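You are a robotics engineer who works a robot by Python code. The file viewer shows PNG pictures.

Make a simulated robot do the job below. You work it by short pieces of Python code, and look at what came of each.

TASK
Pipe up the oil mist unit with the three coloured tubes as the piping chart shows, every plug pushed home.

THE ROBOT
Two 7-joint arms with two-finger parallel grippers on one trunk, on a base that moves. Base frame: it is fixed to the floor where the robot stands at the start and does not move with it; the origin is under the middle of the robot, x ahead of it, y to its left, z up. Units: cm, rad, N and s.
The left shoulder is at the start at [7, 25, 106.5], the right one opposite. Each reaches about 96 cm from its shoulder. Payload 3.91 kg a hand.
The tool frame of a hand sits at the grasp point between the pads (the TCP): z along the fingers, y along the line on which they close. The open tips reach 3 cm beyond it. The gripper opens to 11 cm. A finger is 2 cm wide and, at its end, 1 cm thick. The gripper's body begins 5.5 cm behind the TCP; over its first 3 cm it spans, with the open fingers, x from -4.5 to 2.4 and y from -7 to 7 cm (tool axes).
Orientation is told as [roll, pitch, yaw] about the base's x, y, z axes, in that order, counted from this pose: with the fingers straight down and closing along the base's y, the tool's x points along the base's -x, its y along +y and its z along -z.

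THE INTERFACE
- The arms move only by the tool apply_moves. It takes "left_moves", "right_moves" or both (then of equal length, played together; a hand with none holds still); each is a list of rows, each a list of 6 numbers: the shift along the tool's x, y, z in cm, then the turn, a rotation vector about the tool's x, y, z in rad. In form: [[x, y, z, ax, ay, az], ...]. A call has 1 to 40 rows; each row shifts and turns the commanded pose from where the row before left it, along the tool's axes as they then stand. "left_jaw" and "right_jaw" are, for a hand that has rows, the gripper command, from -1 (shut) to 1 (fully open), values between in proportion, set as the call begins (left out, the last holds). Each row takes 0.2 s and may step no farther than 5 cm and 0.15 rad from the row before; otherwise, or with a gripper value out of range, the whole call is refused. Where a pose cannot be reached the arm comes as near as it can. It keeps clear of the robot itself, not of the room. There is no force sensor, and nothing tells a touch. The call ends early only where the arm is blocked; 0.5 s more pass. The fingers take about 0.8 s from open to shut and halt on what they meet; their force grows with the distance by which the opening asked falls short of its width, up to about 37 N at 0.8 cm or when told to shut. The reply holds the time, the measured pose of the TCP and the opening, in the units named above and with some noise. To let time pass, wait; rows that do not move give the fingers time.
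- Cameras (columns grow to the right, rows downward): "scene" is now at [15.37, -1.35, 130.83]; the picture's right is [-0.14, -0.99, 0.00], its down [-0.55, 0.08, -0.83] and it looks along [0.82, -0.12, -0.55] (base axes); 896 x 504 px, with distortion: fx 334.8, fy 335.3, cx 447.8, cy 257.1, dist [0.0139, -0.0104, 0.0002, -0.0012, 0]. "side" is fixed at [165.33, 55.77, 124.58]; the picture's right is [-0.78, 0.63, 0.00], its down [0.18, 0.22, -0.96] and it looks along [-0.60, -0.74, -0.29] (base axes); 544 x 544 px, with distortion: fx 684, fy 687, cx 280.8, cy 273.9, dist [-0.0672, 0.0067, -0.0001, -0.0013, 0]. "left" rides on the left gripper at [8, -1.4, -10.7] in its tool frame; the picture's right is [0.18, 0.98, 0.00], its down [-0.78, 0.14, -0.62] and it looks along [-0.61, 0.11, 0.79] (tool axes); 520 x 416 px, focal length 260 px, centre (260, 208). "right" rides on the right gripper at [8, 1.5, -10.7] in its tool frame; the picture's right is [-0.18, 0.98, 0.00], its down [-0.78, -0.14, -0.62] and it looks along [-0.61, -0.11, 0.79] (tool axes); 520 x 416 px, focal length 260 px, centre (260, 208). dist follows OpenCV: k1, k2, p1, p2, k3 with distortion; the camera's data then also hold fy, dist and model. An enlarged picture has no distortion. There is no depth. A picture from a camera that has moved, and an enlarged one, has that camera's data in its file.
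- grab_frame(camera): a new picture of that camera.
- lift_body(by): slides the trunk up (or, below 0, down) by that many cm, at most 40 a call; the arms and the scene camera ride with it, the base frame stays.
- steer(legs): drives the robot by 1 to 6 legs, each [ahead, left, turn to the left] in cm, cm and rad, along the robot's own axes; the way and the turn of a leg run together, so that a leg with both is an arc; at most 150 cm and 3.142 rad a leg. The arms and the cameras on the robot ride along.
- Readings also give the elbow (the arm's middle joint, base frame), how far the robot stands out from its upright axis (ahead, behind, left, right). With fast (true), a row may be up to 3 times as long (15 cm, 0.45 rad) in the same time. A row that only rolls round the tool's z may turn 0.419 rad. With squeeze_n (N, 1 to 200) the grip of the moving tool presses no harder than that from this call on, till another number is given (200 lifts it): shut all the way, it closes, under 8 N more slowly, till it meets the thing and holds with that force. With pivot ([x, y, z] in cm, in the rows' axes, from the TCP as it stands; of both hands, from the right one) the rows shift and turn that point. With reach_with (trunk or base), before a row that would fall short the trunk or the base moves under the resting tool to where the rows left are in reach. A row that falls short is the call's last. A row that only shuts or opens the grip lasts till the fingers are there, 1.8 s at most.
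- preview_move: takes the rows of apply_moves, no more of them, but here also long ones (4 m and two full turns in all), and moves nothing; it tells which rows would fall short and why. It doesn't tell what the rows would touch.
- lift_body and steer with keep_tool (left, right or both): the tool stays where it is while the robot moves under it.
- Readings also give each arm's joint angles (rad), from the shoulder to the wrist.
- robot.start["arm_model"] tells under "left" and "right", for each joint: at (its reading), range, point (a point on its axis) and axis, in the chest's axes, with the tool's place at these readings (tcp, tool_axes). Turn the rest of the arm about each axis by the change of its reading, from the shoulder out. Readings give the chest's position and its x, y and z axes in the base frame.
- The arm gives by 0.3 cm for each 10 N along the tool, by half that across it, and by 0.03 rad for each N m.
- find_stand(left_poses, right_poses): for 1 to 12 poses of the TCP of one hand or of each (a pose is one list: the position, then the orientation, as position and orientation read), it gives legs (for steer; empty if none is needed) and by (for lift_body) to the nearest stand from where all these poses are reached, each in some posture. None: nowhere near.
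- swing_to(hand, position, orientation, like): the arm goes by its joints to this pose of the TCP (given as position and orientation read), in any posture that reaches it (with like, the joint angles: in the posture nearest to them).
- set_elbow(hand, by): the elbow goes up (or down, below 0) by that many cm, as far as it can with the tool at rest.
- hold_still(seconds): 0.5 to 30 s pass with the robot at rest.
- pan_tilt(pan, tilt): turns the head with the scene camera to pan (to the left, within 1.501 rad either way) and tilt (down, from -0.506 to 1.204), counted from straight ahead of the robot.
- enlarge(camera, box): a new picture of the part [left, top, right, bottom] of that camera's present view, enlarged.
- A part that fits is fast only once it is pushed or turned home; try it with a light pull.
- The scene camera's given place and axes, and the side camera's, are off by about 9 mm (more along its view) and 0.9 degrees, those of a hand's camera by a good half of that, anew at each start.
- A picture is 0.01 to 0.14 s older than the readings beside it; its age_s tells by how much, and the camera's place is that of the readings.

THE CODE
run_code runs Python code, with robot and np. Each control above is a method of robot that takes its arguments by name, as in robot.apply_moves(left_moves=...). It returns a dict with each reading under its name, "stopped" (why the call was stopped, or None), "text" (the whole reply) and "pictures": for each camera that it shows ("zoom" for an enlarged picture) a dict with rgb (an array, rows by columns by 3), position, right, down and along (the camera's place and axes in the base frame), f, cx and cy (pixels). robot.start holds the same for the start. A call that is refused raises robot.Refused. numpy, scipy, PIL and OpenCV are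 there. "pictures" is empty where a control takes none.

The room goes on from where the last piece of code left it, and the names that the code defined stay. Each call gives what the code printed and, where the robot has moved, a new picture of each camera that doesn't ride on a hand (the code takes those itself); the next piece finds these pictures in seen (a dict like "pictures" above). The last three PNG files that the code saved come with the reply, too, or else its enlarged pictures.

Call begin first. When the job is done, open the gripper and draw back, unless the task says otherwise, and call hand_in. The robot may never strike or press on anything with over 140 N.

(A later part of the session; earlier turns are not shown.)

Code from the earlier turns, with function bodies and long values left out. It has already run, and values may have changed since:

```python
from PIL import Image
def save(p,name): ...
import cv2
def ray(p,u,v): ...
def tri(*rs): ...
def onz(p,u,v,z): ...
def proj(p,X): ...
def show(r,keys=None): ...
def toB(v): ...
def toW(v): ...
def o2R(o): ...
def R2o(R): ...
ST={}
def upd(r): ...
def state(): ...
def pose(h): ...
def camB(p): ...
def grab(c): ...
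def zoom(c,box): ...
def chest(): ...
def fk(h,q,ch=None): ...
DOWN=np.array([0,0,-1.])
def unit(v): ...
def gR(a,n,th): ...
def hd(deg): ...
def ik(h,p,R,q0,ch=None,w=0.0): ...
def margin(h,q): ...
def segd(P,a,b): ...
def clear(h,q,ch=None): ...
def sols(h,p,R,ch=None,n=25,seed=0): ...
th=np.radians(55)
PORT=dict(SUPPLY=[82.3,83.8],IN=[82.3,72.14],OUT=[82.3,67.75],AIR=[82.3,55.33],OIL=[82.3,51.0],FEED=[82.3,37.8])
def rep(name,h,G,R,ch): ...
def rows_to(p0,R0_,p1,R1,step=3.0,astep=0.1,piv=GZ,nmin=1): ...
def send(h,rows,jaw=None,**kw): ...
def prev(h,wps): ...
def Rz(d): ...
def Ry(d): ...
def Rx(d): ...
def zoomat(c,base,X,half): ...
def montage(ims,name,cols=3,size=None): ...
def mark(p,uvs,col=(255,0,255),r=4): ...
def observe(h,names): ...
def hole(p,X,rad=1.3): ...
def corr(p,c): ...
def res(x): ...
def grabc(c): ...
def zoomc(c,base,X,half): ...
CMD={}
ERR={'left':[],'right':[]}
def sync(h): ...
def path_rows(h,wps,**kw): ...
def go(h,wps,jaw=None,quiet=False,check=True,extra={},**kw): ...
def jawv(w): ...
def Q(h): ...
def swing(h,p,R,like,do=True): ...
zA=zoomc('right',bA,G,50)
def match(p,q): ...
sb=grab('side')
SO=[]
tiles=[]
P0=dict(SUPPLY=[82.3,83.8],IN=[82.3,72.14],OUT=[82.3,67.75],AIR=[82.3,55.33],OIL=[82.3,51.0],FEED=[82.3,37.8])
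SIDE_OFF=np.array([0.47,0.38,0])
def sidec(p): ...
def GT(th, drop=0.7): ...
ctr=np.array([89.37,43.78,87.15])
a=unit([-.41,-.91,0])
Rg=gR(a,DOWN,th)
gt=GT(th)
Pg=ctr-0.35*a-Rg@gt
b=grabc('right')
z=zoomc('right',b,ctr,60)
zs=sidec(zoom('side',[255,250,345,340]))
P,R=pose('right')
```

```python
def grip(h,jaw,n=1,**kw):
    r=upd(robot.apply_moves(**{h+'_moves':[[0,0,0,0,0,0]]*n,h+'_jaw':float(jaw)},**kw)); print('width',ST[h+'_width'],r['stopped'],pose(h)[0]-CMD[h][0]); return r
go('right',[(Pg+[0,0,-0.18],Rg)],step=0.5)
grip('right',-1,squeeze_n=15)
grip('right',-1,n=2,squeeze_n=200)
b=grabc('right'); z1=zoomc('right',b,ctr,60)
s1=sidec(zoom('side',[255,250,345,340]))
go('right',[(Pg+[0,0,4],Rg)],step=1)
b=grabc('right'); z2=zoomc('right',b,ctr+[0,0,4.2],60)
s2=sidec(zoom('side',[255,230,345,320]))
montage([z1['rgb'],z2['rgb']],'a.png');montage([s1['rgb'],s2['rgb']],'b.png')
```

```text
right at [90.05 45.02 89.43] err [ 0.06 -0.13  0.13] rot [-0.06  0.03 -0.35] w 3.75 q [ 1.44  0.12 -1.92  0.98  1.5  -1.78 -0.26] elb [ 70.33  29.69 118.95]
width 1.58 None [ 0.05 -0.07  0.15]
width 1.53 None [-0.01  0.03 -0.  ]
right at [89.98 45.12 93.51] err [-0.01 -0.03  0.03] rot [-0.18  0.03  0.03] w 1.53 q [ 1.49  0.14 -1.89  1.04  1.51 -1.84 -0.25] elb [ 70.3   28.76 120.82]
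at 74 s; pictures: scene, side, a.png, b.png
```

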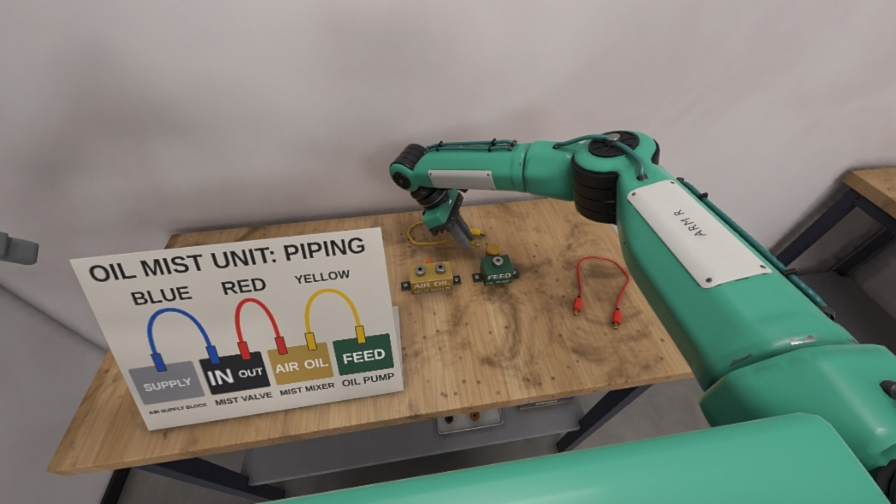

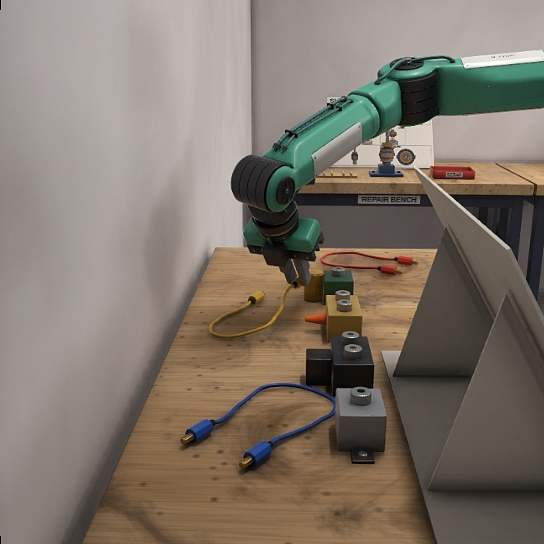

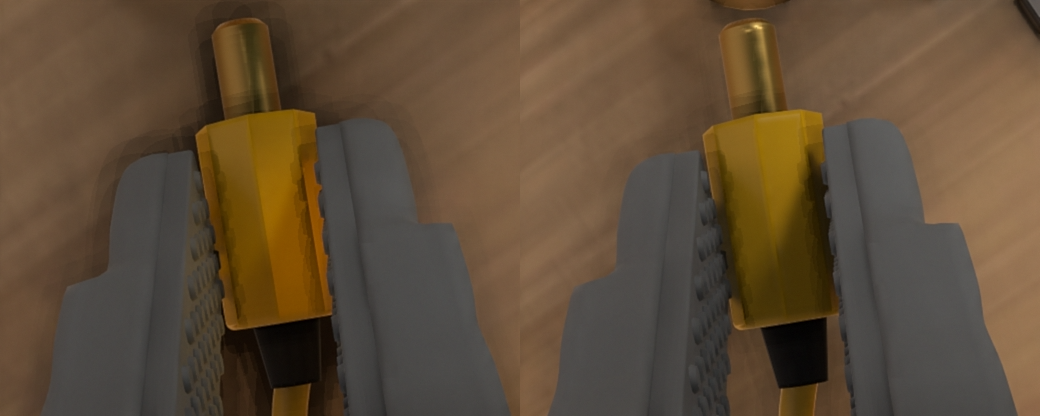

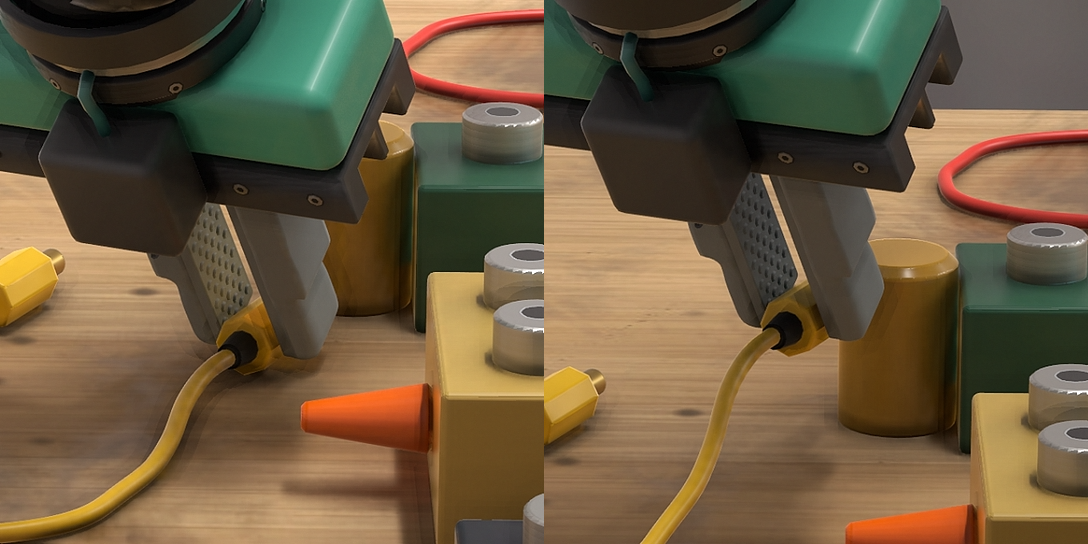

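```python
def at(G,R,g=None): return (np.array(G,float)-R@(gt if g is None else g),R)
Ri=gR(DOWN,hd(20),th)
go('right',[at([89,46,99],Rg),at([87,49,100],gR(DOWN,hd(65),th)),at([82.7,51.15,98],Ri)],step=2,astep=0.08)
b=grabc('right'); save(b,'a.png')
s1=sidec(zoom('side',[290,220,400,330])); save(s1,'b.png')
```

```text
right at [80.46 50.35 99.1 ] err [-0.05 -0.01 -0.06] rot [-0.04  0.1  -0.15] w 1.53 q [ 0.94  0.68 -1.31  2.17  0.24 -1.23  1.14] elb [ 57.06   8.67 105.92]
at 82 s; pictures: scene, side, a.png, b.png
```

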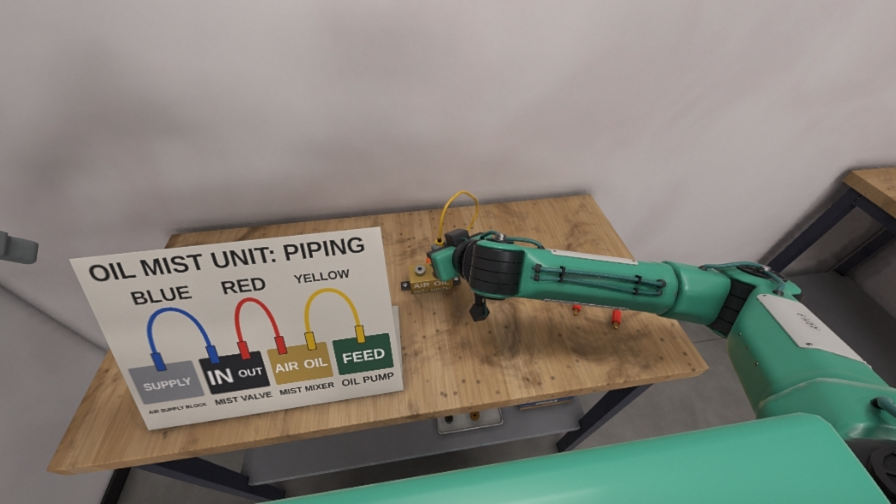

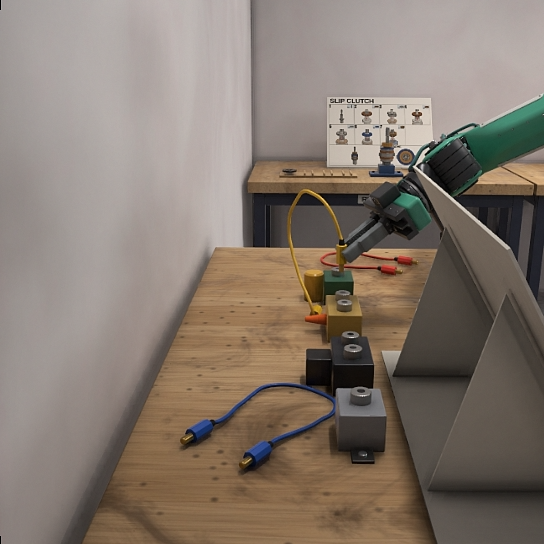

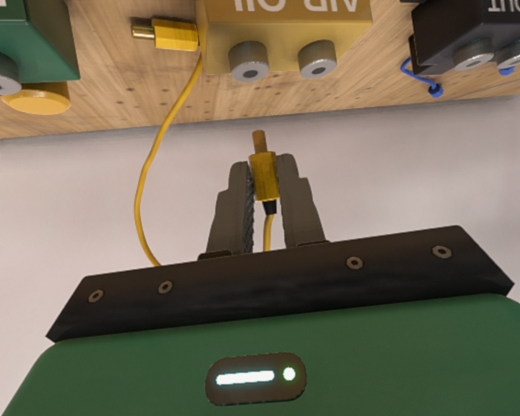

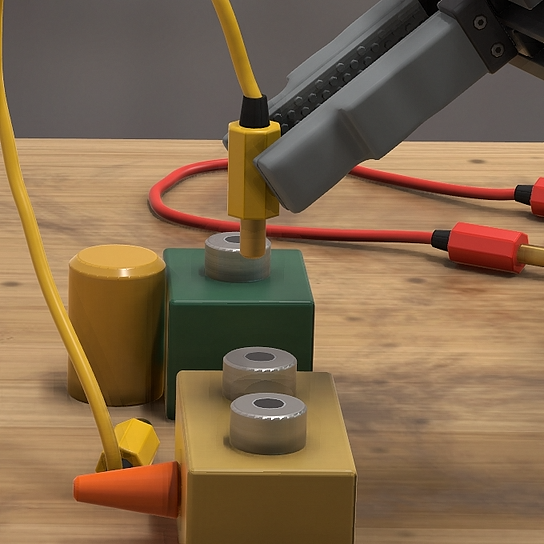

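```python
go('right',[at([83.5,50,106],Ri),at([88,45,107],gR(DOWN,hd(10),th))],step=1.5,astep=0.08)
robot.hold_still(seconds=1)
s1=sidec(zoom('side',[200,120,420,340])); save(s1,'b.png')
c1=zoom('scene',[400,130,600,290]); save(c1,'a.png')
b=grabc('right'); save(b,'c.png')
```

```text
right at [ 85.97  44.73 108.21] err [0.27 0.13 0.05] rot [-0.13 -0.2   0.1 ] w 1.53 q [ 1.1   0.72 -1.19  2.13  0.44 -1.36  1.12] elb [ 59.02   7.6  111.37]
at 86 s; pictures: scene, side, b.png, a.png, c.png
```

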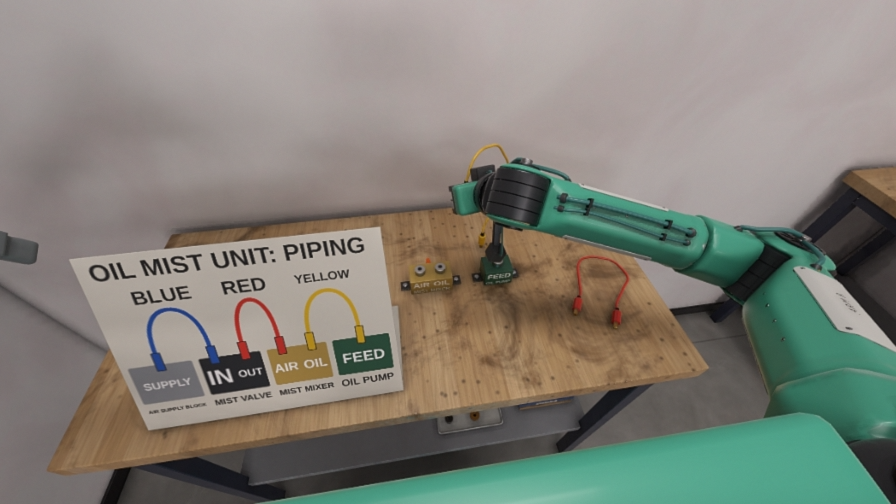

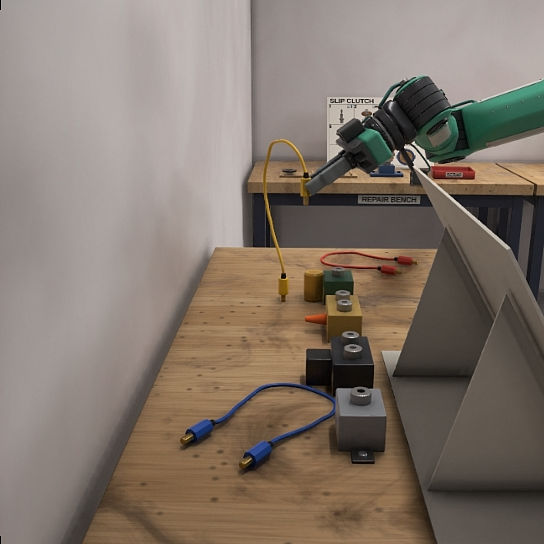

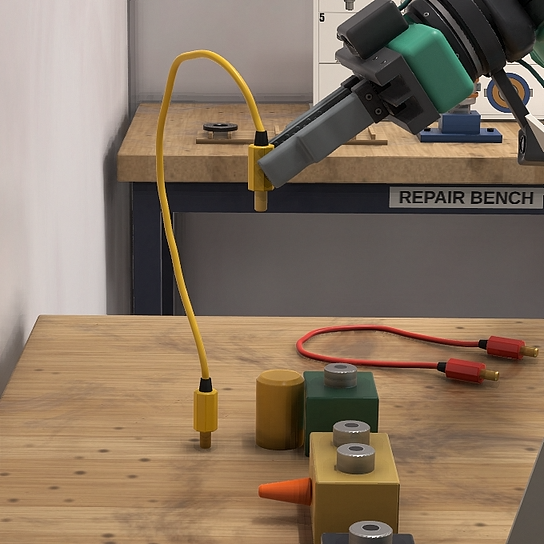

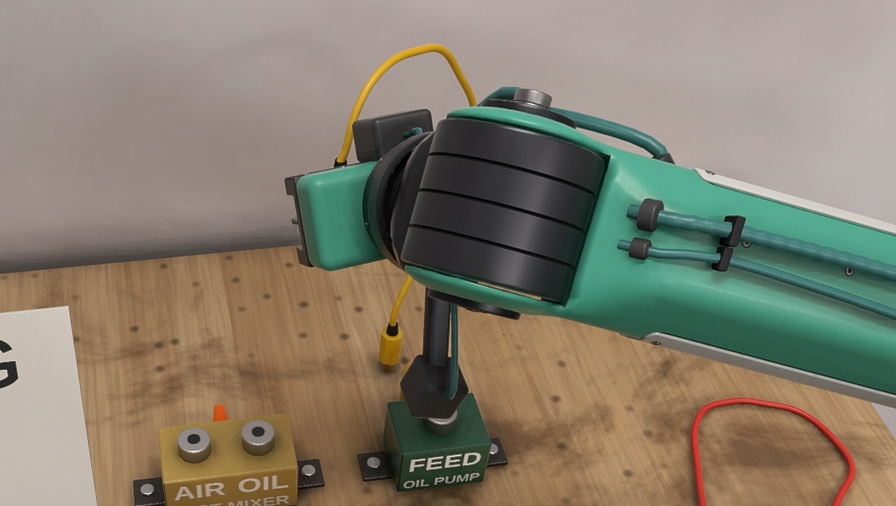

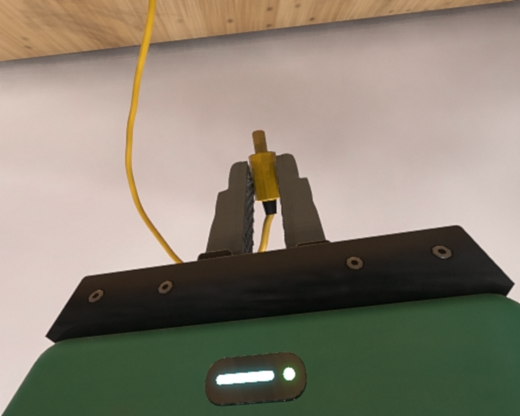

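```python
Xh,e=tri(ray(s1,206,411),ray(c1,391,347));print(Xh,e)
d=np.array([100.5,36,0])-np.r_[Xh[:2],0]
G0=np.array([88,45,107.])+d; print(G0)
R10=gR(DOWN,hd(10),th)
go('right',[at(G0+[0,0,0.5],R10)],step=1.0)
robot.hold_still(seconds=1)
sA=zoom('side',[160,130,400,370])
go('right',[at(G0+[-1,.7,-2],R10),at(G0+[-4,3,-6.5],R10)],step=0.8)
sB=zoom('side',[160,130,400,370])
montage([sA['rgb'],sB['rgb']],'a.png')
```

```text
[92.03 39.83 88.9 ] [0.03 0.03]
[ 96.47  41.17 107.  ]
right at [ 94.14  40.67 108.77] err [-0.03 -0.1   0.11] rot [-0.22 -0.28 -0.04] w 1.53 q [ 1.14  0.74 -1.16  1.9   0.54 -1.17  0.97] elb [ 59.19   7.16 112.77]
right at [ 90.38  43.66 101.61] err [ 0.21 -0.11 -0.05] rot [-0.14 -0.32  0.17] w 1.53 q [ 1.01  0.71 -1.21  1.97  0.34 -1.18  1.09] elb [ 57.71   8.17 108.73]
at 94 s; pictures: scene, side, a.png
```

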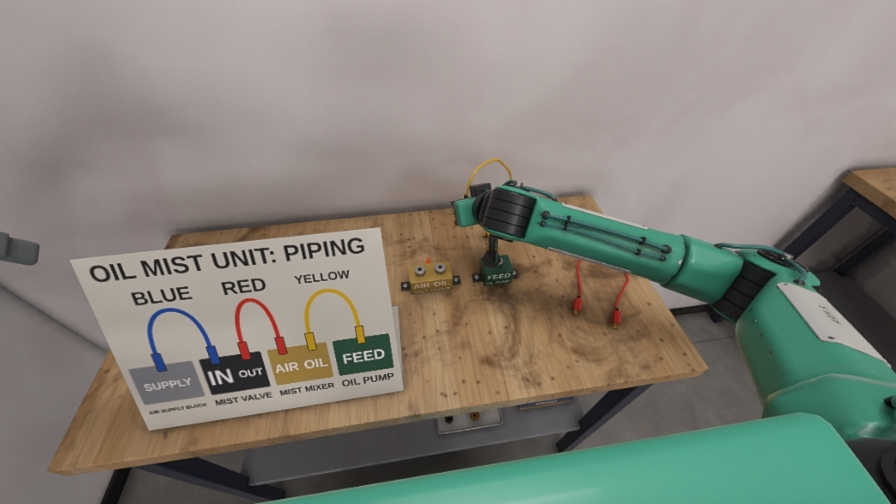

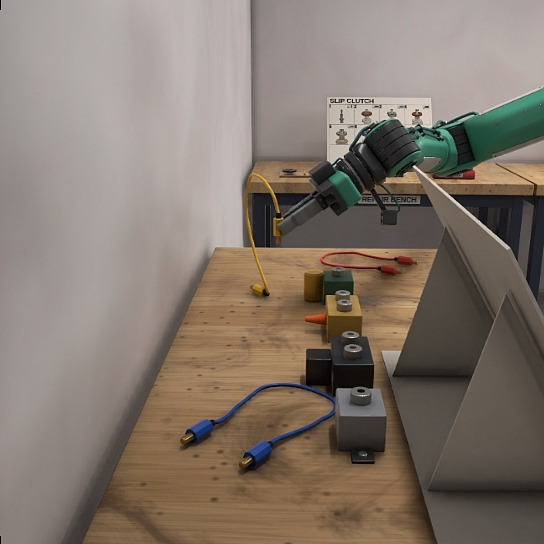

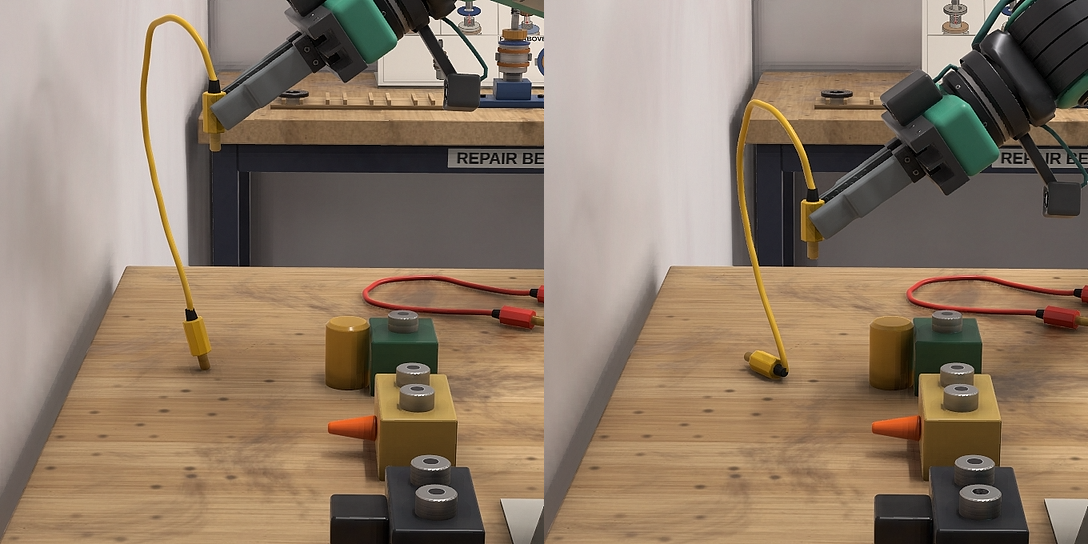

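```python
go('right',[at([88,47,98],R10),at([82.7,51.15,96.2],R10)],step=0.8)
sA=zoom('side',[200,170,400,370])
def views(X,sh=45,hh=60):
    sb=sidec(grab('side')); s=sidec(zoomat('side',sb,X,sh))
    b=grabc('right'); z=zoomc('right',b,X,hh); return s,z
s1,z1=views([82.7,51.15,93.3])
save(sA,'a.png');save(s1,'b.png');save(z1,'c.png')
```

```text
right at [80.53 50.77 97.25] err [ 0.12  0.03 -0.11] rot [-0.14 -0.32  0.17] w 1.53 q [ 0.88  0.59 -1.31  2.13  0.1  -1.4   1.25] elb [ 57.62  12.16 103.38]
at 98 s; pictures: scene, side, a.png, b.png, c.png
```

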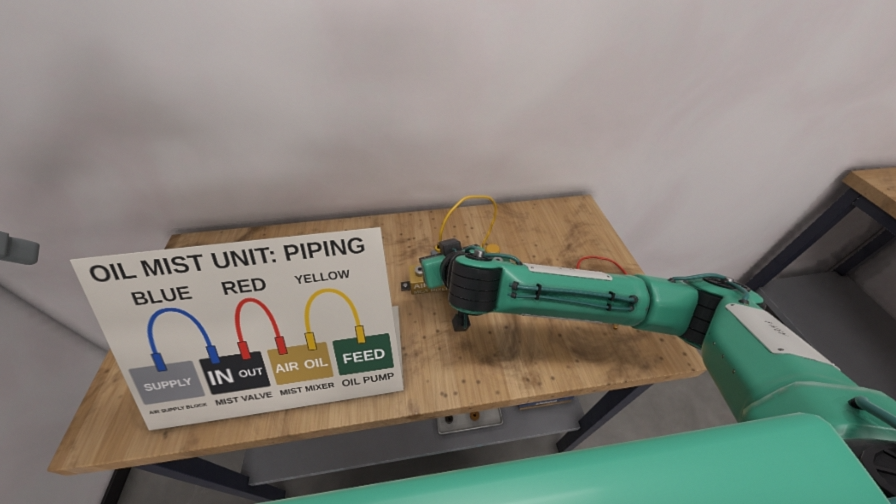

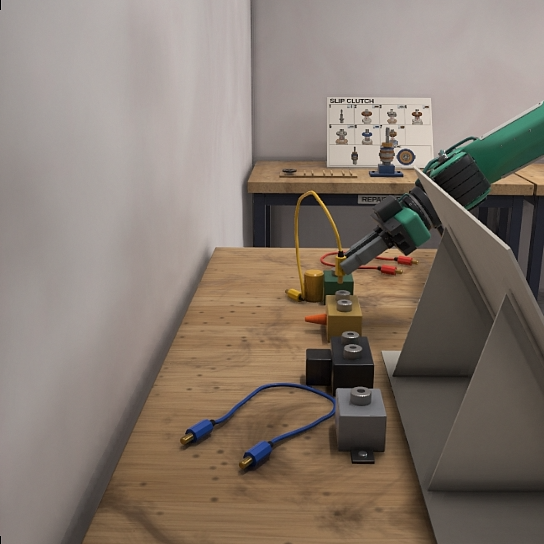

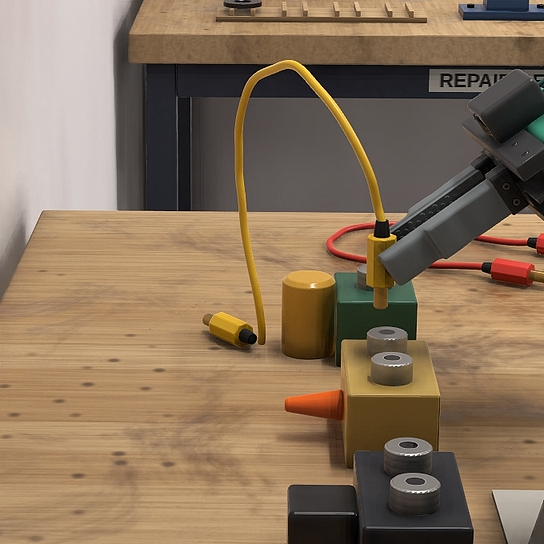

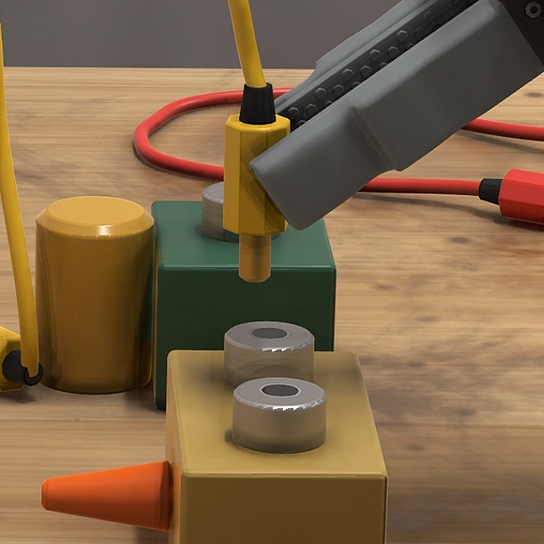

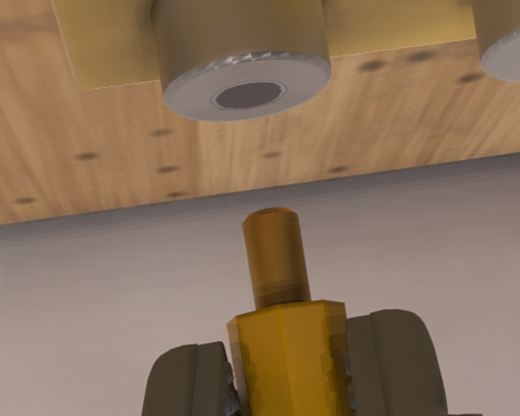

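```python
T,e1=tri(ray(s1,255,277),ray(z1,270,213)); H,e2=tri(ray(s1,269,333),ray(z1,248,95))
print(T,e1,H,e2,H-T)
# plug axis: planes through both cameras
def plane(p,u1,u2): return unit(np.cross(ray(p,*u1)[1],ray(p,*u2)[1]))
n1=plane(s1,(257.5,125),(255,277))
z2=zoomc('right',grabc('right'),T+[0,0,2.2],55); save(z2,'a.png')
P,R=pose('right'); print(R.T@(T-P), n1)
```

```text
[83.12 51.31 93.29] [0.01 0.01] [82.73 51.21 91.78] [0.03 0.03] [-0.39 -0.1  -1.51]
[1.75 0.08 4.43] [ 1.   -0.06 -0.01]
at 98 s; pictures: a.png
```

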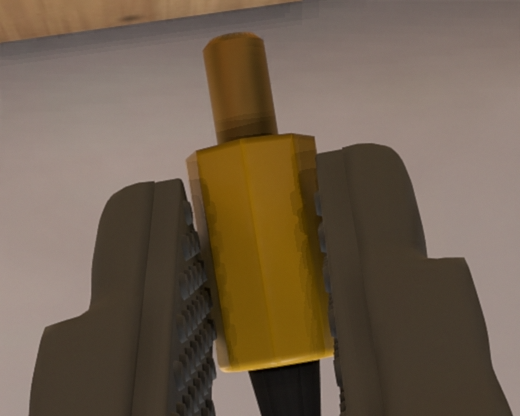

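```python
n2=plane(z2,(233,36),(276,362)); ax=unit(np.cross(n1,n2)); print('axis',ax*100)
def rel(h,d,**kw): return go(h,[(CMD[h][0]+np.array(d,float),CMD[h][1])],**kw)
rel('right',[-0.39,-0.1,-1.2],step=0.5)
s1,z1=views([82.7,51.15,92.2],hh=45)
save(s1,'b.png');save(z1,'c.png')
```

```text
axis [ -0.87   1.23 -99.99]
right at [80.03 50.66 96.03] err [ 0.01  0.02 -0.13] rot [-0.15 -0.44 -0.05] w 1.53 q [ 0.86  0.59 -1.32  2.13  0.07 -1.39  1.26] elb [ 56.97  12.01 102.84]
at 99 s; pictures: scene, side, b.png, c.png
```

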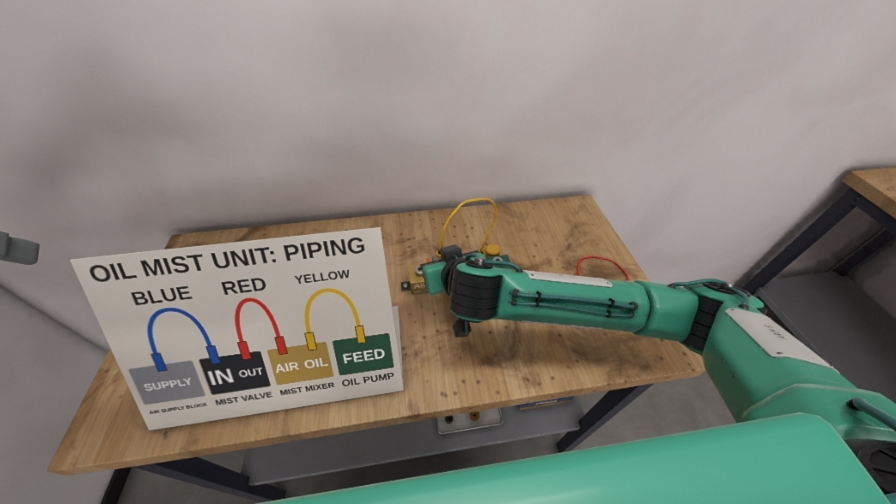

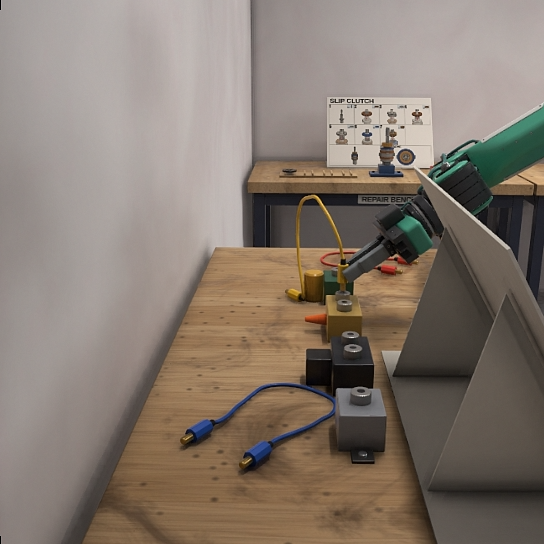

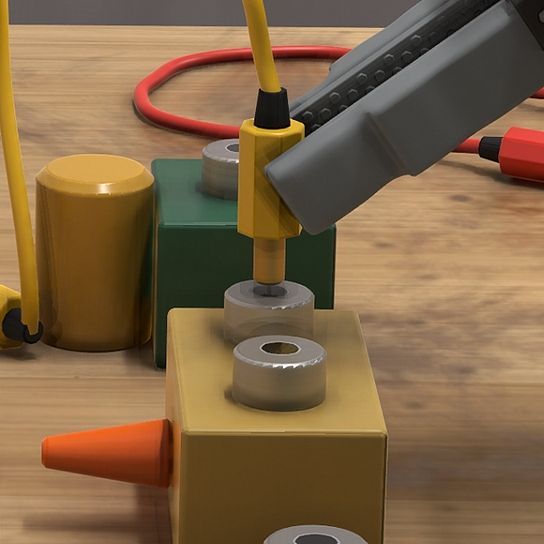

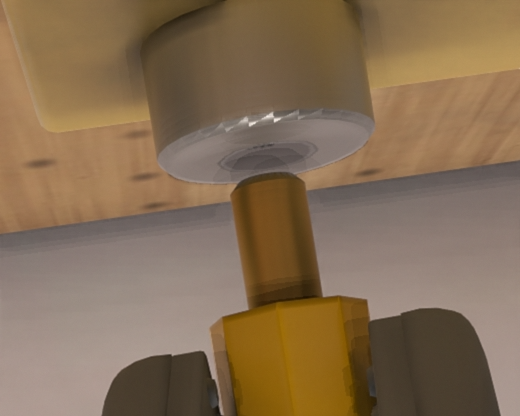

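```python
ims=[];ims2=[]
def crop(p,X,w=130,h=150):
    u,v=proj(p,X); u=int(u);v=int(v); return Image.fromarray(p['rgb']).crop((u-w,v-h,u+w,v+h))
for dz in(0.5,0.4):
    rel('right',[0,0,-dz],step=0.25)
    s1,z1=views([82.7,51.15,92.2],hh=45); ims.append(crop(s1,[82.7,51.15,93])); ims2.append(z1['rgb'])
montage(ims,'a.png');montage(ims2,'b.png')
```

```text
right at [80.01 50.62 95.64] err [-0.   -0.02 -0.02] rot [-0.24 -0.51 -0.08] w 1.53 q [ 0.87  0.6  -1.34  2.12  0.06 -1.38  1.27] elb [ 57.11  11.95 102.66]
right at [80.09 50.77 95.51] err [0.08 0.13 0.25] rot [-0.14 -0.32 -0.12] w 1.53 q [ 0.86  0.6  -1.34  2.12  0.06 -1.37  1.27] elb [ 56.98  11.76 102.87]
at 101 s; pictures: scene, side, a.png, b.png
```

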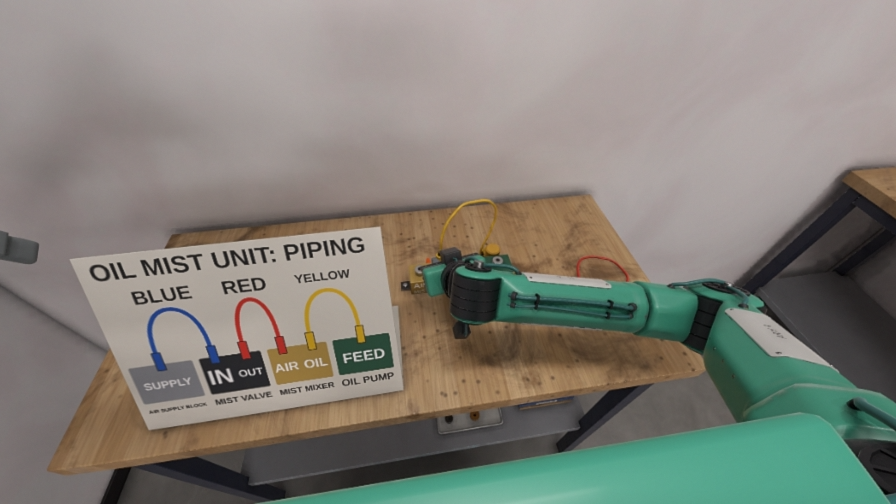

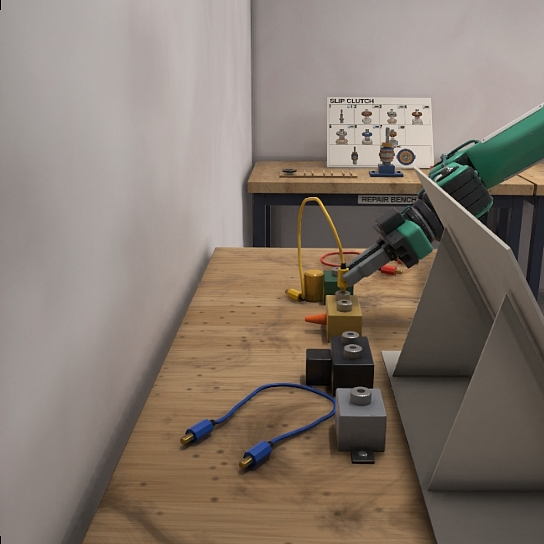

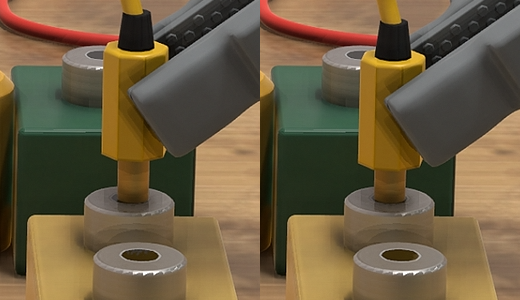

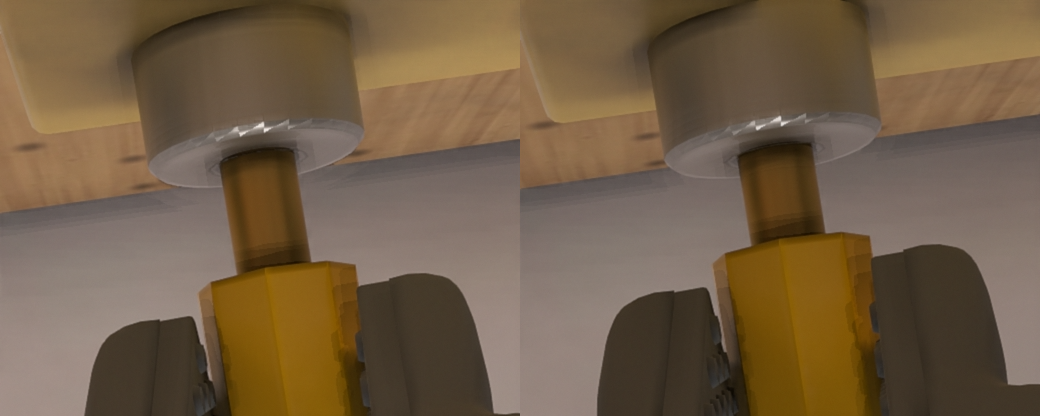

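```python
sbase=sidec(grab('side'))
def szoom(X,half=45): return sidec(zoomat('side',sbase,X,half))
ref=szoom([82.7,51.15,92.2])
def track(ref,box,p,m=70):
    x0,y0,x1,y1=box; t=ref['rgb'][y0:y1,x0:x1]; I=p['rgb'][max(0,y0-m):y1+m,max(0,x0-m):x1+m]
    c=cv2.matchTemplate(I,t,cv2.TM_CCOEFF_NORMED); _,v,_,(i,j)=cv2.minMaxLoc(c)
    def sub(a,b,d): return 0.5*(a-d)/(a-2*b+d)
    di=sub(*c[j,i-1:i+2]) if 0<i<c.shape[1]-1 else 0; dj=sub(*c[j-1:j+2,i]) if 0<j<c.shape[0]-1 else 0
    return np.array([max(0,x0-m)+i+di-x0,max(0,y0-m)+j+dj-y0,v])
box=(245,140,330,240)
zc=0;ims=[]
for dz in(-0.3,0.3,0.3,0.3,0.5):
    rel('right',[0,0,dz],step=0.25,quiet=True); zc+=dz
    s1=szoom([82.7,51.15,92.2]); t=track(ref,box,s1); print('cmd %.2f'%zc,'seen dx,dz',t[0]/-41,t[1]/-39,t[2],'read',ERR['right'][-1][:3]); ims.append(crop(s1,[82.7,51.15,93],w=100))
montage(ims,'a.png',cols=5)
```

```text
cmd -0.30 seen dx,dz 0.025307259908536585 -0.28856639372996795 0.9900380373001099 read [-0.04  0.12  0.15]
cmd 0.00 seen dx,dz 0.055857588605182924 -0.33534944974459135 0.988507866859436 read [-0.01  0.12 -0.14]
cmd 0.30 seen dx,dz 0.00892564727038872 0.24515787760416666 0.9706639051437378 read [0.09 0.08 0.21]
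cmd 0.60 seen dx,dz -0.006580631907393292 0.4482406224959936 0.9753338694572449 read [0.07 0.01 0.13]
cmd 1.10 seen dx,dz -0.035772928377477135 0.9036921965770233 0.979905903339386 read [ 0.07  0.25 -0.06]
at 105 s; pictures: scene, side, a.png
```

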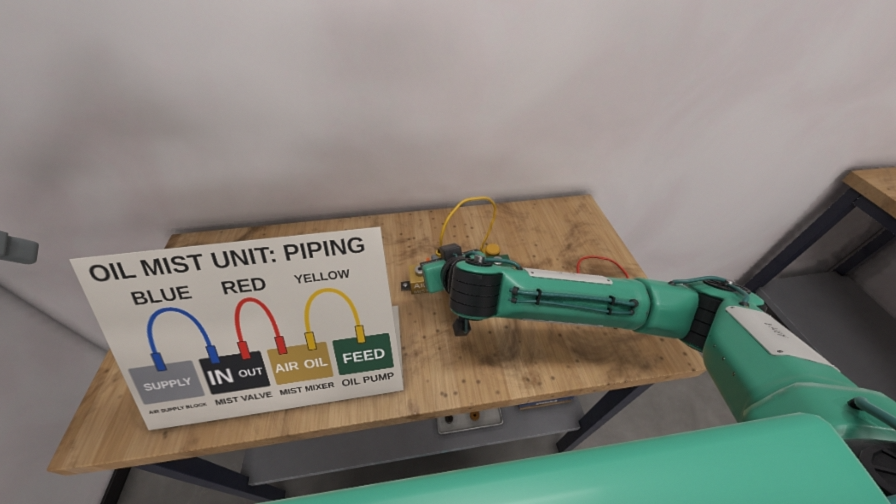

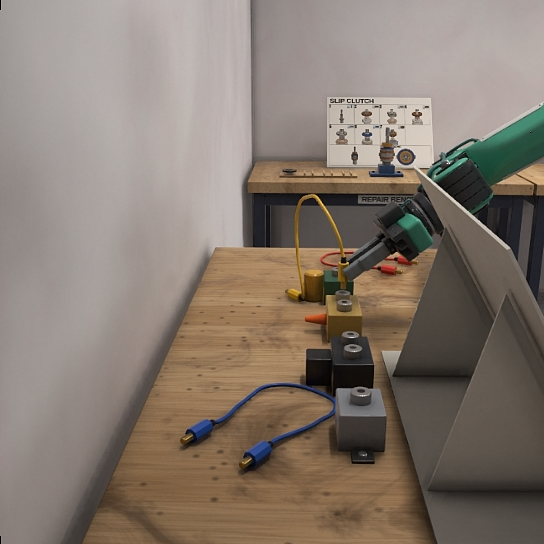

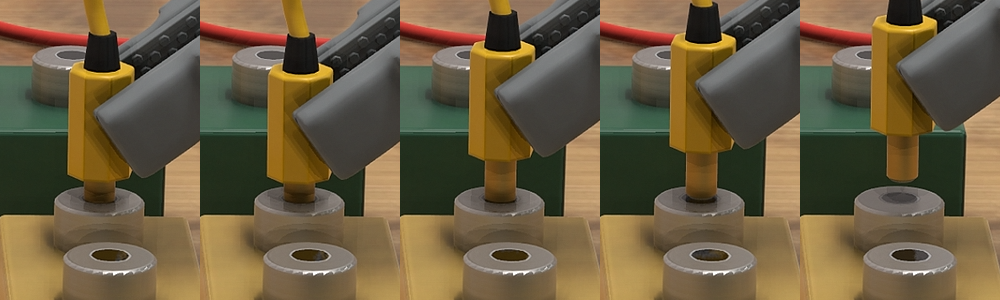

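```python
for k in('SUPPLY','IN','OUT'): PORT[k]=list(np.array(dict(SUPPLY=[82.14,84.08],IN=[82.17,72.27],OUT=[82.18,67.88])[k])+SIDE_OFF[:2])
print(PORT)
def best(h,G,R,ch,n=12):
    s=sols(h,np.array(G,float)-R@gt,R,ch,n=n); return s
def rep(name,h,G,R,ch,k=1):
    s=best(h,G,R,ch)
    if not s: print('  ',name,h,'none');return
    done=[]
    for sc,q in s:
        if np.sign(q[5]) in done: continue
        done.append(np.sign(q[5])); print('  ',name,h,q,'marg %.2f'%margin(h,q),np.array(clear(h,q,ch)),'elbow',fk(h,q,ch)[2][3])
def Ri_(phi,t=None): return gR(DOWN,hd(phi),th if t is None else t)
for c in [(25,78,128),(25,78,136)]:
    ch=(np.array(c,float),np.eye(3)); print(c)
    for a_ in(230,250): rep('SUP %d'%a_,'left',PORT['SUPPLY']+[93.5],Ri_(a_),ch)
    rep('air 265','left',[94,80,102],Ri_(265),ch)
    for a_ in(115,130): rep('IN %d'%a_,'right',PORT['IN']+[93.5],Ri_(a_),ch)
    rep('pick b2','right',[93.5,89.5,87.2],gR([.54,.84,0],DOWN,th),ch)
    rep('pick b2','left',[93.5,89.5,87.2],gR([.54,.84,0],DOWN,th),ch)
for c in [(25,40,126)]:
    ch=(np.array(c,float),np.eye(3)); print(c)
    for a_ in(0,15,30): rep('OIL %d'%a_,'left',PORT['OIL']+[93.5],Ri_(a_),ch)
    for a_ in(20,35): rep('AIR %d'%a_,'left',PORT['AIR']+[93.5],Ri_(a_),ch)
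    rep('FEED 80','right',PORT['FEED']+[93.5],Ri_(80),ch)
    rep('OUT 125','right',PORT['OUT']+[93.5],Ri_(125),ch)
```

```text
{'SUPPLY': [np.float64(82.61), np.float64(84.46)], 'IN': [np.float64(82.64), np.float64(72.64999999999999)], 'OUT': [np.float64(82.65), np.float64(68.25999999999999)], 'AIR': [82.64, 55.52], 'OIL': [82.71, 51.15], 'FEED': [82.85, 38.4]}
(25, 78, 128)
   SUP 230 left [ 1.39  0.46 -1.89  1.16 -0.55  1.31  1.23] marg 0.68 [ 2.68  8.39 12.76] elbow [ 67.59 118.99 120.93]
   SUP 230 left [ 1.08  0.46 -1.29  1.16  2.11 -1.52 -1.7 ] marg 0.48 [ 2.33  8.38 12.76] elbow [ 64.13 119.17 111.27]
   SUP 250 left [ 1.07  0.63 -1.37  1.4  -0.98  1.14  1.67] marg 0.87 [ 3.26 13.77 12.75] elbow [ 61.11 125.02 112.37]
   SUP 250 left [ 0.99  0.62 -1.24  1.4   2.07 -1.2  -1.43] marg 0.79 [ 3.19 13.76 12.77] elbow [ 60.25 124.52 110.23]
   air 265 left [ 1.61  0.44 -2.05  1.21 -0.25  0.84  1.54] marg 0.51 [ 6.95  6.94 21.25] elbow [ 68.5  118.5  128.67]
   air 265 left [ 1.1   0.44 -1.1   1.21  1.94 -1.17 -1.17] marg 0.83 [ 1.75  6.93 18.91] elbow [ 64.9  118.55 112.21]
   IN 115 right [ 1.52  0.51 -2.13  1.34 -0.29  0.97  1.24] marg 0.44 [ 5.5  12.3  12.75] elbow [ 67.31  35.05 125.37]
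   IN 115 right [ 0.75  0.41 -0.76  1.34  1.71 -1.55 -1.39] marg 0.46 [ 5.49 12.3   8.7 ] elbow [ 58.16  38.15 102.  ]
   IN 130 right [ 1.41  0.43 -1.94  1.15 -0.5   1.29  1.21] marg 0.62 [ 7.61  8.35 12.74] elbow [ 68.17  37.98 121.65]
   IN 130 right [ 0.89  0.36 -0.9   1.15  1.8  -1.71 -1.61] marg 0.30 [ 7.2   8.36 11.84] elbow [ 61.99  40.51 105.14]
   pick b2 right [ 1.09  0.16 -1.43  1.22 -2.07  0.85  0.06] marg 0.56 [-3.39 11.89 12.3 ] elbow [ 67.07  48.5  110.02]
   pick b2 right [ 0.83  0.06 -0.97  1.22  0.78 -1.1   2.98] marg 0.02 [-5.29 11.89  8.54] elbow [ 61.87  52.31 101.84]
   pick b2 left [ 1.71 -0.06 -2.55  1.27 -1.6   1.09  2.38] marg 0.02 [ 1.42 14.33 12.31] elbow [ 71.3   99.54 131.93]
   pick b2 left [ 1.15  0.23 -1.53  1.27  0.66 -1.7  -1.07] marg 0.31 [-5.4  14.33 12.29] elbow [ 67.62 110.15 112.13]
(25, 78, 136)
   SUP 230 left [ 1.32  0.36 -2.03  0.99 -0.44  1.28  1.05] marg 0.54 [ 2.5   8.39 12.76] elbow [ 68.25 115.37 125.77]
   SUP 230 left [ 1.04  0.4  -1.41  0.99  2.15 -1.47 -1.87] marg 0.54 [ 0.44  8.38 12.76] elbow [ 64.27 116.66 117.41]
   SUP 250 left [ 1.37  0.5  -2.11  1.25 -0.29  0.9   1.17] marg 0.46 [ 2.55 13.77 12.75] elbow [ 66.58 120.71 128.03]
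   SUP 250 left [ 0.95  0.56 -1.34  1.25  2.12 -1.14 -1.6 ] marg 0.74 [ 1.97 13.76 12.76] elbow [ 60.27 122.52 116.09]
   air 265 left [ 1.33  0.44 -1.75  1.1  -0.58  0.89  1.6 ] marg 0.81 [ 6.01  6.95 21.25] elbow [ 67.45 118.27 126.93]
   air 265 left [ 1.03  0.41 -1.14  1.09  1.97 -1.12 -1.32] marg 0.81 [ 1.67  6.94 21.26] elbow [ 64.12 117.14 117.5 ]
   IN 115 right [ 0.7   0.37 -0.79  1.18  1.67 -1.5  -1.56] marg 0.51 [ 5.49 12.3  12.76] elbow [ 57.15  39.87 108.13]
   IN 115 right [ 1.27  0.49 -1.91  1.18 -0.52  1.02  1.26] marg 0.66 [ 5.49 12.3  12.74] elbow [ 65.99  35.91 124.68]
   IN 130 right [ 1.26  0.36 -1.91  0.98 -0.56  1.3   1.12] marg 0.66 [ 7.21  8.35 12.74] elbow [ 67.75  40.64 124.03]
   IN 130 right [ 0.85  0.31 -0.97  0.98  1.77 -1.65 -1.78] marg 0.36 [ 5.53  8.37 12.76] elbow [ 61.52  42.42 111.61]
   pick b2 right [ 1.15  0.1  -1.75  1.05 -1.88  0.58  0.06] marg 0.50 [-4.06 11.89 12.3 ] elbow [ 67.99  50.97 119.47]
   pick b2 right [ 0.66 -0.07 -0.74  1.05  0.61 -1.03  2.75] marg 0.25 [-5.5  11.89 12.3 ] elbow [ 57.37  57.09 105.68]
   pick b2 left [ 1.52 -0.08 -2.55  1.1  -1.69  1.07  2.38] marg 0.02 [ 1.49 14.33 12.3 ] elbow [ 71.25  98.75 132.48]
   pick b2 left [ 1.19  0.15 -1.82  1.1   0.82 -1.46 -0.95] marg 0.54 [-3.15 14.33 12.29] elbow [ 68.45 107.21 121.01]
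(25, 40, 126)
   OIL 0 left [ 1.65  0.43 -2.31  2.11  0.27 -1.35  2.2 ] marg 0.26 [ 1.15 33.52 12.75] elbow [ 68.48  80.43 127.97]
   OIL 15 left [ 1.63  0.32 -2.26  2.04  0.48 -1.55  2.33] marg 0.31 [ 1.29 31.97 12.75] elbow [ 70.03  76.12 127.36]
   OIL 15 left [ 1.52  0.4  -2.12  2.04 -2.74  1.61 -0.94] marg 0.12 [ 0.64 32.97 12.76] elbow [ 69.03  78.9  123.23]
   OIL 30 left [ 1.62  0.22 -2.21  1.94  0.7  -1.69  2.46] marg 0.32 [ 1.14 31.05 12.75] elbow [ 70.95  72.3  126.85]
   OIL 30 left [ 0.61  0.31 -1.09  1.94  2.84  1.92 -1.74] marg 0.02 [ 0.13 35.29  1.74] elbow [54.64 75.45 95.04]
   AIR 20 left [ 1.65  0.39 -2.29  2.07  0.49 -1.56  2.37] marg 0.28 [ 0.84 32.86 12.75] elbow [ 69.14  78.74 127.96]
   AIR 20 left [ 1.5   0.49 -2.11  2.07 -2.75  1.64 -0.93] marg 0.11 [ 0.24 34.42 12.76] elbow [ 67.58  82.21 122.72]
   AIR 35 left [ 1.64  0.29 -2.24  1.96  0.72 -1.69  2.5 ] marg 0.32 [ 0.3  31.67 12.75] elbow [ 70.33  74.99 127.55]
   AIR 35 left [ 0.54  0.34 -0.98  1.96  2.79  1.92 -1.78] marg 0.07 [ 0.04 34.52  0.54] elbow [52.27 76.72 93.84]
   FEED 80 right [ 1.23  0.72 -1.65  1.74  1.87 -0.46 -0.75] marg 0.77 [26.15 22.77 12.75] elbow [ 61.21  -9.78 115.37]
   FEED 80 right [ 1.58  0.62 -2.14  1.74 -0.41  0.21  1.75] marg 0.42 [26.15 22.76 12.75] elbow [ 65.11  -6.94 125.33]
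   OUT 125 right [ 1.33 -0.29 -1.86  0.54 -0.48  1.2   1.45] marg 0.11 [ 9.55  9.58 12.74] elbow [ 68.13  28.35 116.57]
   OUT 125 right [ 1.12 -0.3  -1.16  0.54  1.86 -1.37 -1.56] marg 0.10 [ 9.55  9.59 12.76] elbow [ 65.92  28.73 110.67]
at 105 s; pictures: none, as the robot has not moved
```

```python
go('right',[at([83.5,50,100],R10),at([86,46,108],R10),at([89,32,110],Ri_(65))],step=1.5,astep=0.08)
go('right',[at([90,27,108],Rg)],step=1.5,astep=0.06)
robot.hold_still(seconds=1)
```

```text
right at [ 88.16  29.9  111.23] err [0.14 0.01 0.07] rot [-0.13 -0.01 -0.15] w 1.53 q [ 1.12  1.09 -1.04  1.73  1.97 -0.93 -0.72] elb [ 49.15  -2.14 117.17]
right at [ 90.32  28.18 110.37] err [-0.16  0.12  0.04] rot [ 0.08 -0.09 -0.03] w 1.53 q [ 1.77  0.51 -1.88  1.29  1.55 -1.97 -0.44] elb [ 66.18  14.66 131.26]
at 118 s; pictures: scene, side
```

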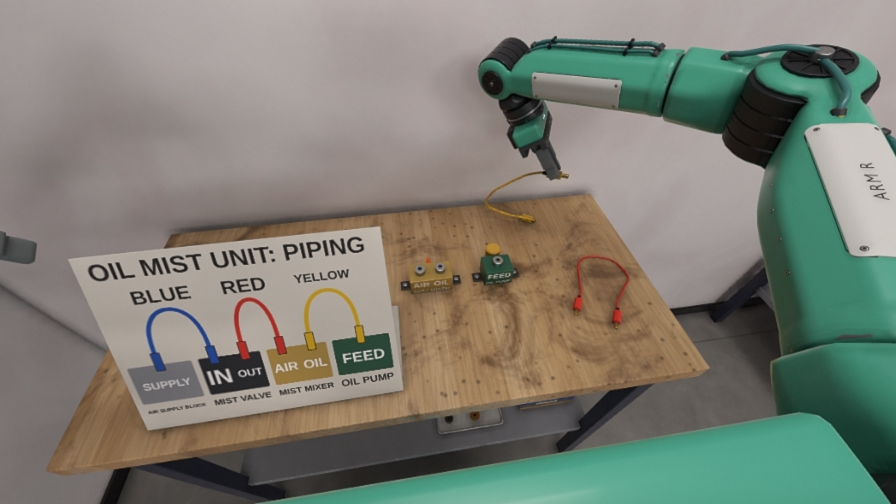

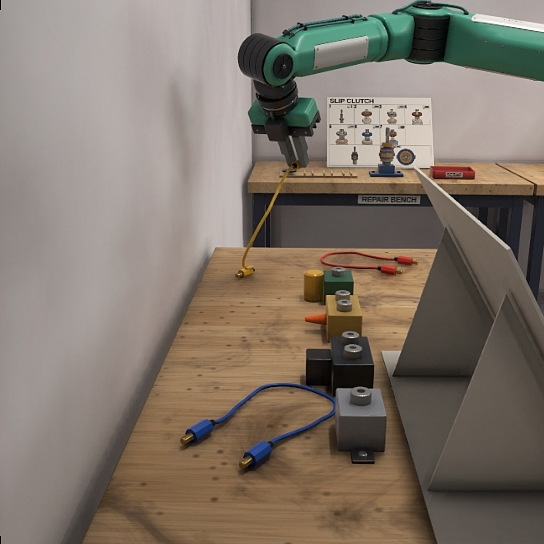

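```python
go('right',[at([90,26.5,96],Rg)],step=1.2)
save(zoom('scene',[430,150,650,290]),'a.png')
```

```text
right at [90.39 27.58 98.33] err [-0.09  0.02 -0.  ] rot [ 0.18 -0.13 -0.03] w 1.53 q [ 1.69  0.46 -2.09  1.25  1.59 -1.72 -0.4 ] elb [ 67.42  16.33 128.18]
at 122 s; pictures: scene, side, a.png
```

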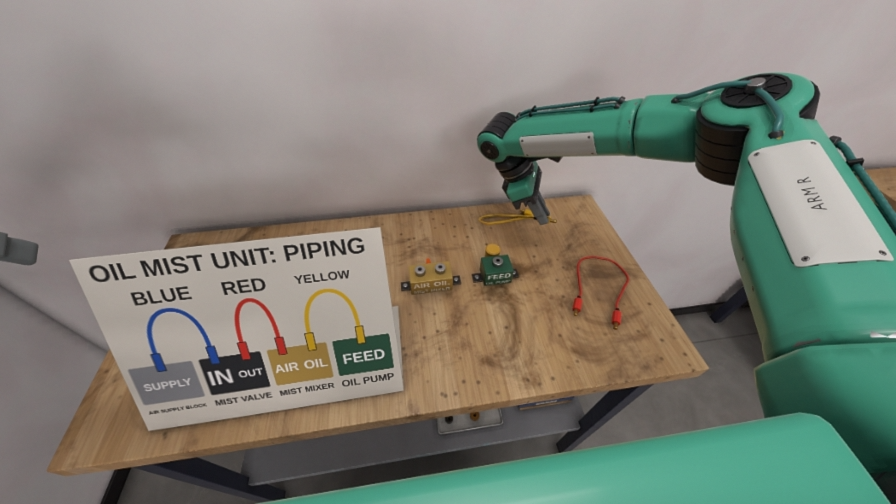

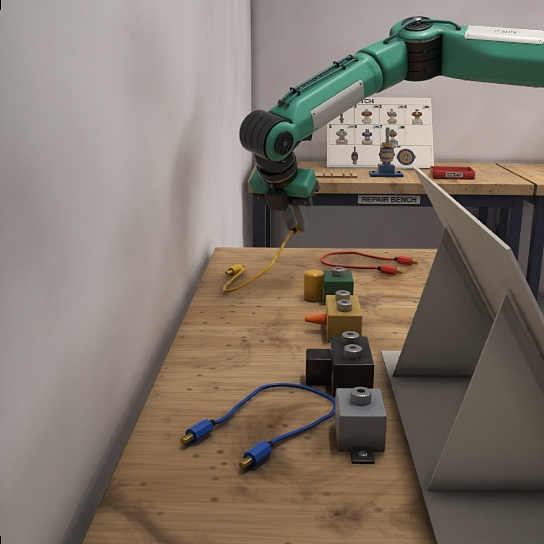

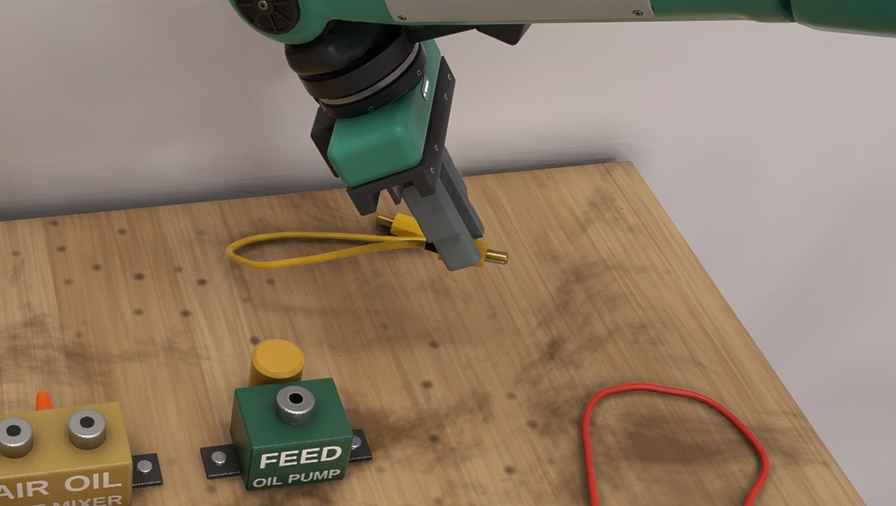

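```python
Rq=gR(hd(-95),DOWN,th)
go('right',[at([87,17,98],Rq),at([86,17,98],Rq),at([88,29,96],Rq)],step=1.0,astep=0.05)
save(zoom('scene',[430,150,650,290]),'a.png')
```

```text
right at [88.17 30.36 98.32] err [ 0.07  0.2  -0.01] rot [ 0.15 -0.16 -0.14] w 1.53 q [ 1.73  0.48 -2.1   1.49  1.45 -1.66 -0.5 ] elb [ 66.89  15.22 129.69]
at 127 s; pictures: scene, side, a.png
```

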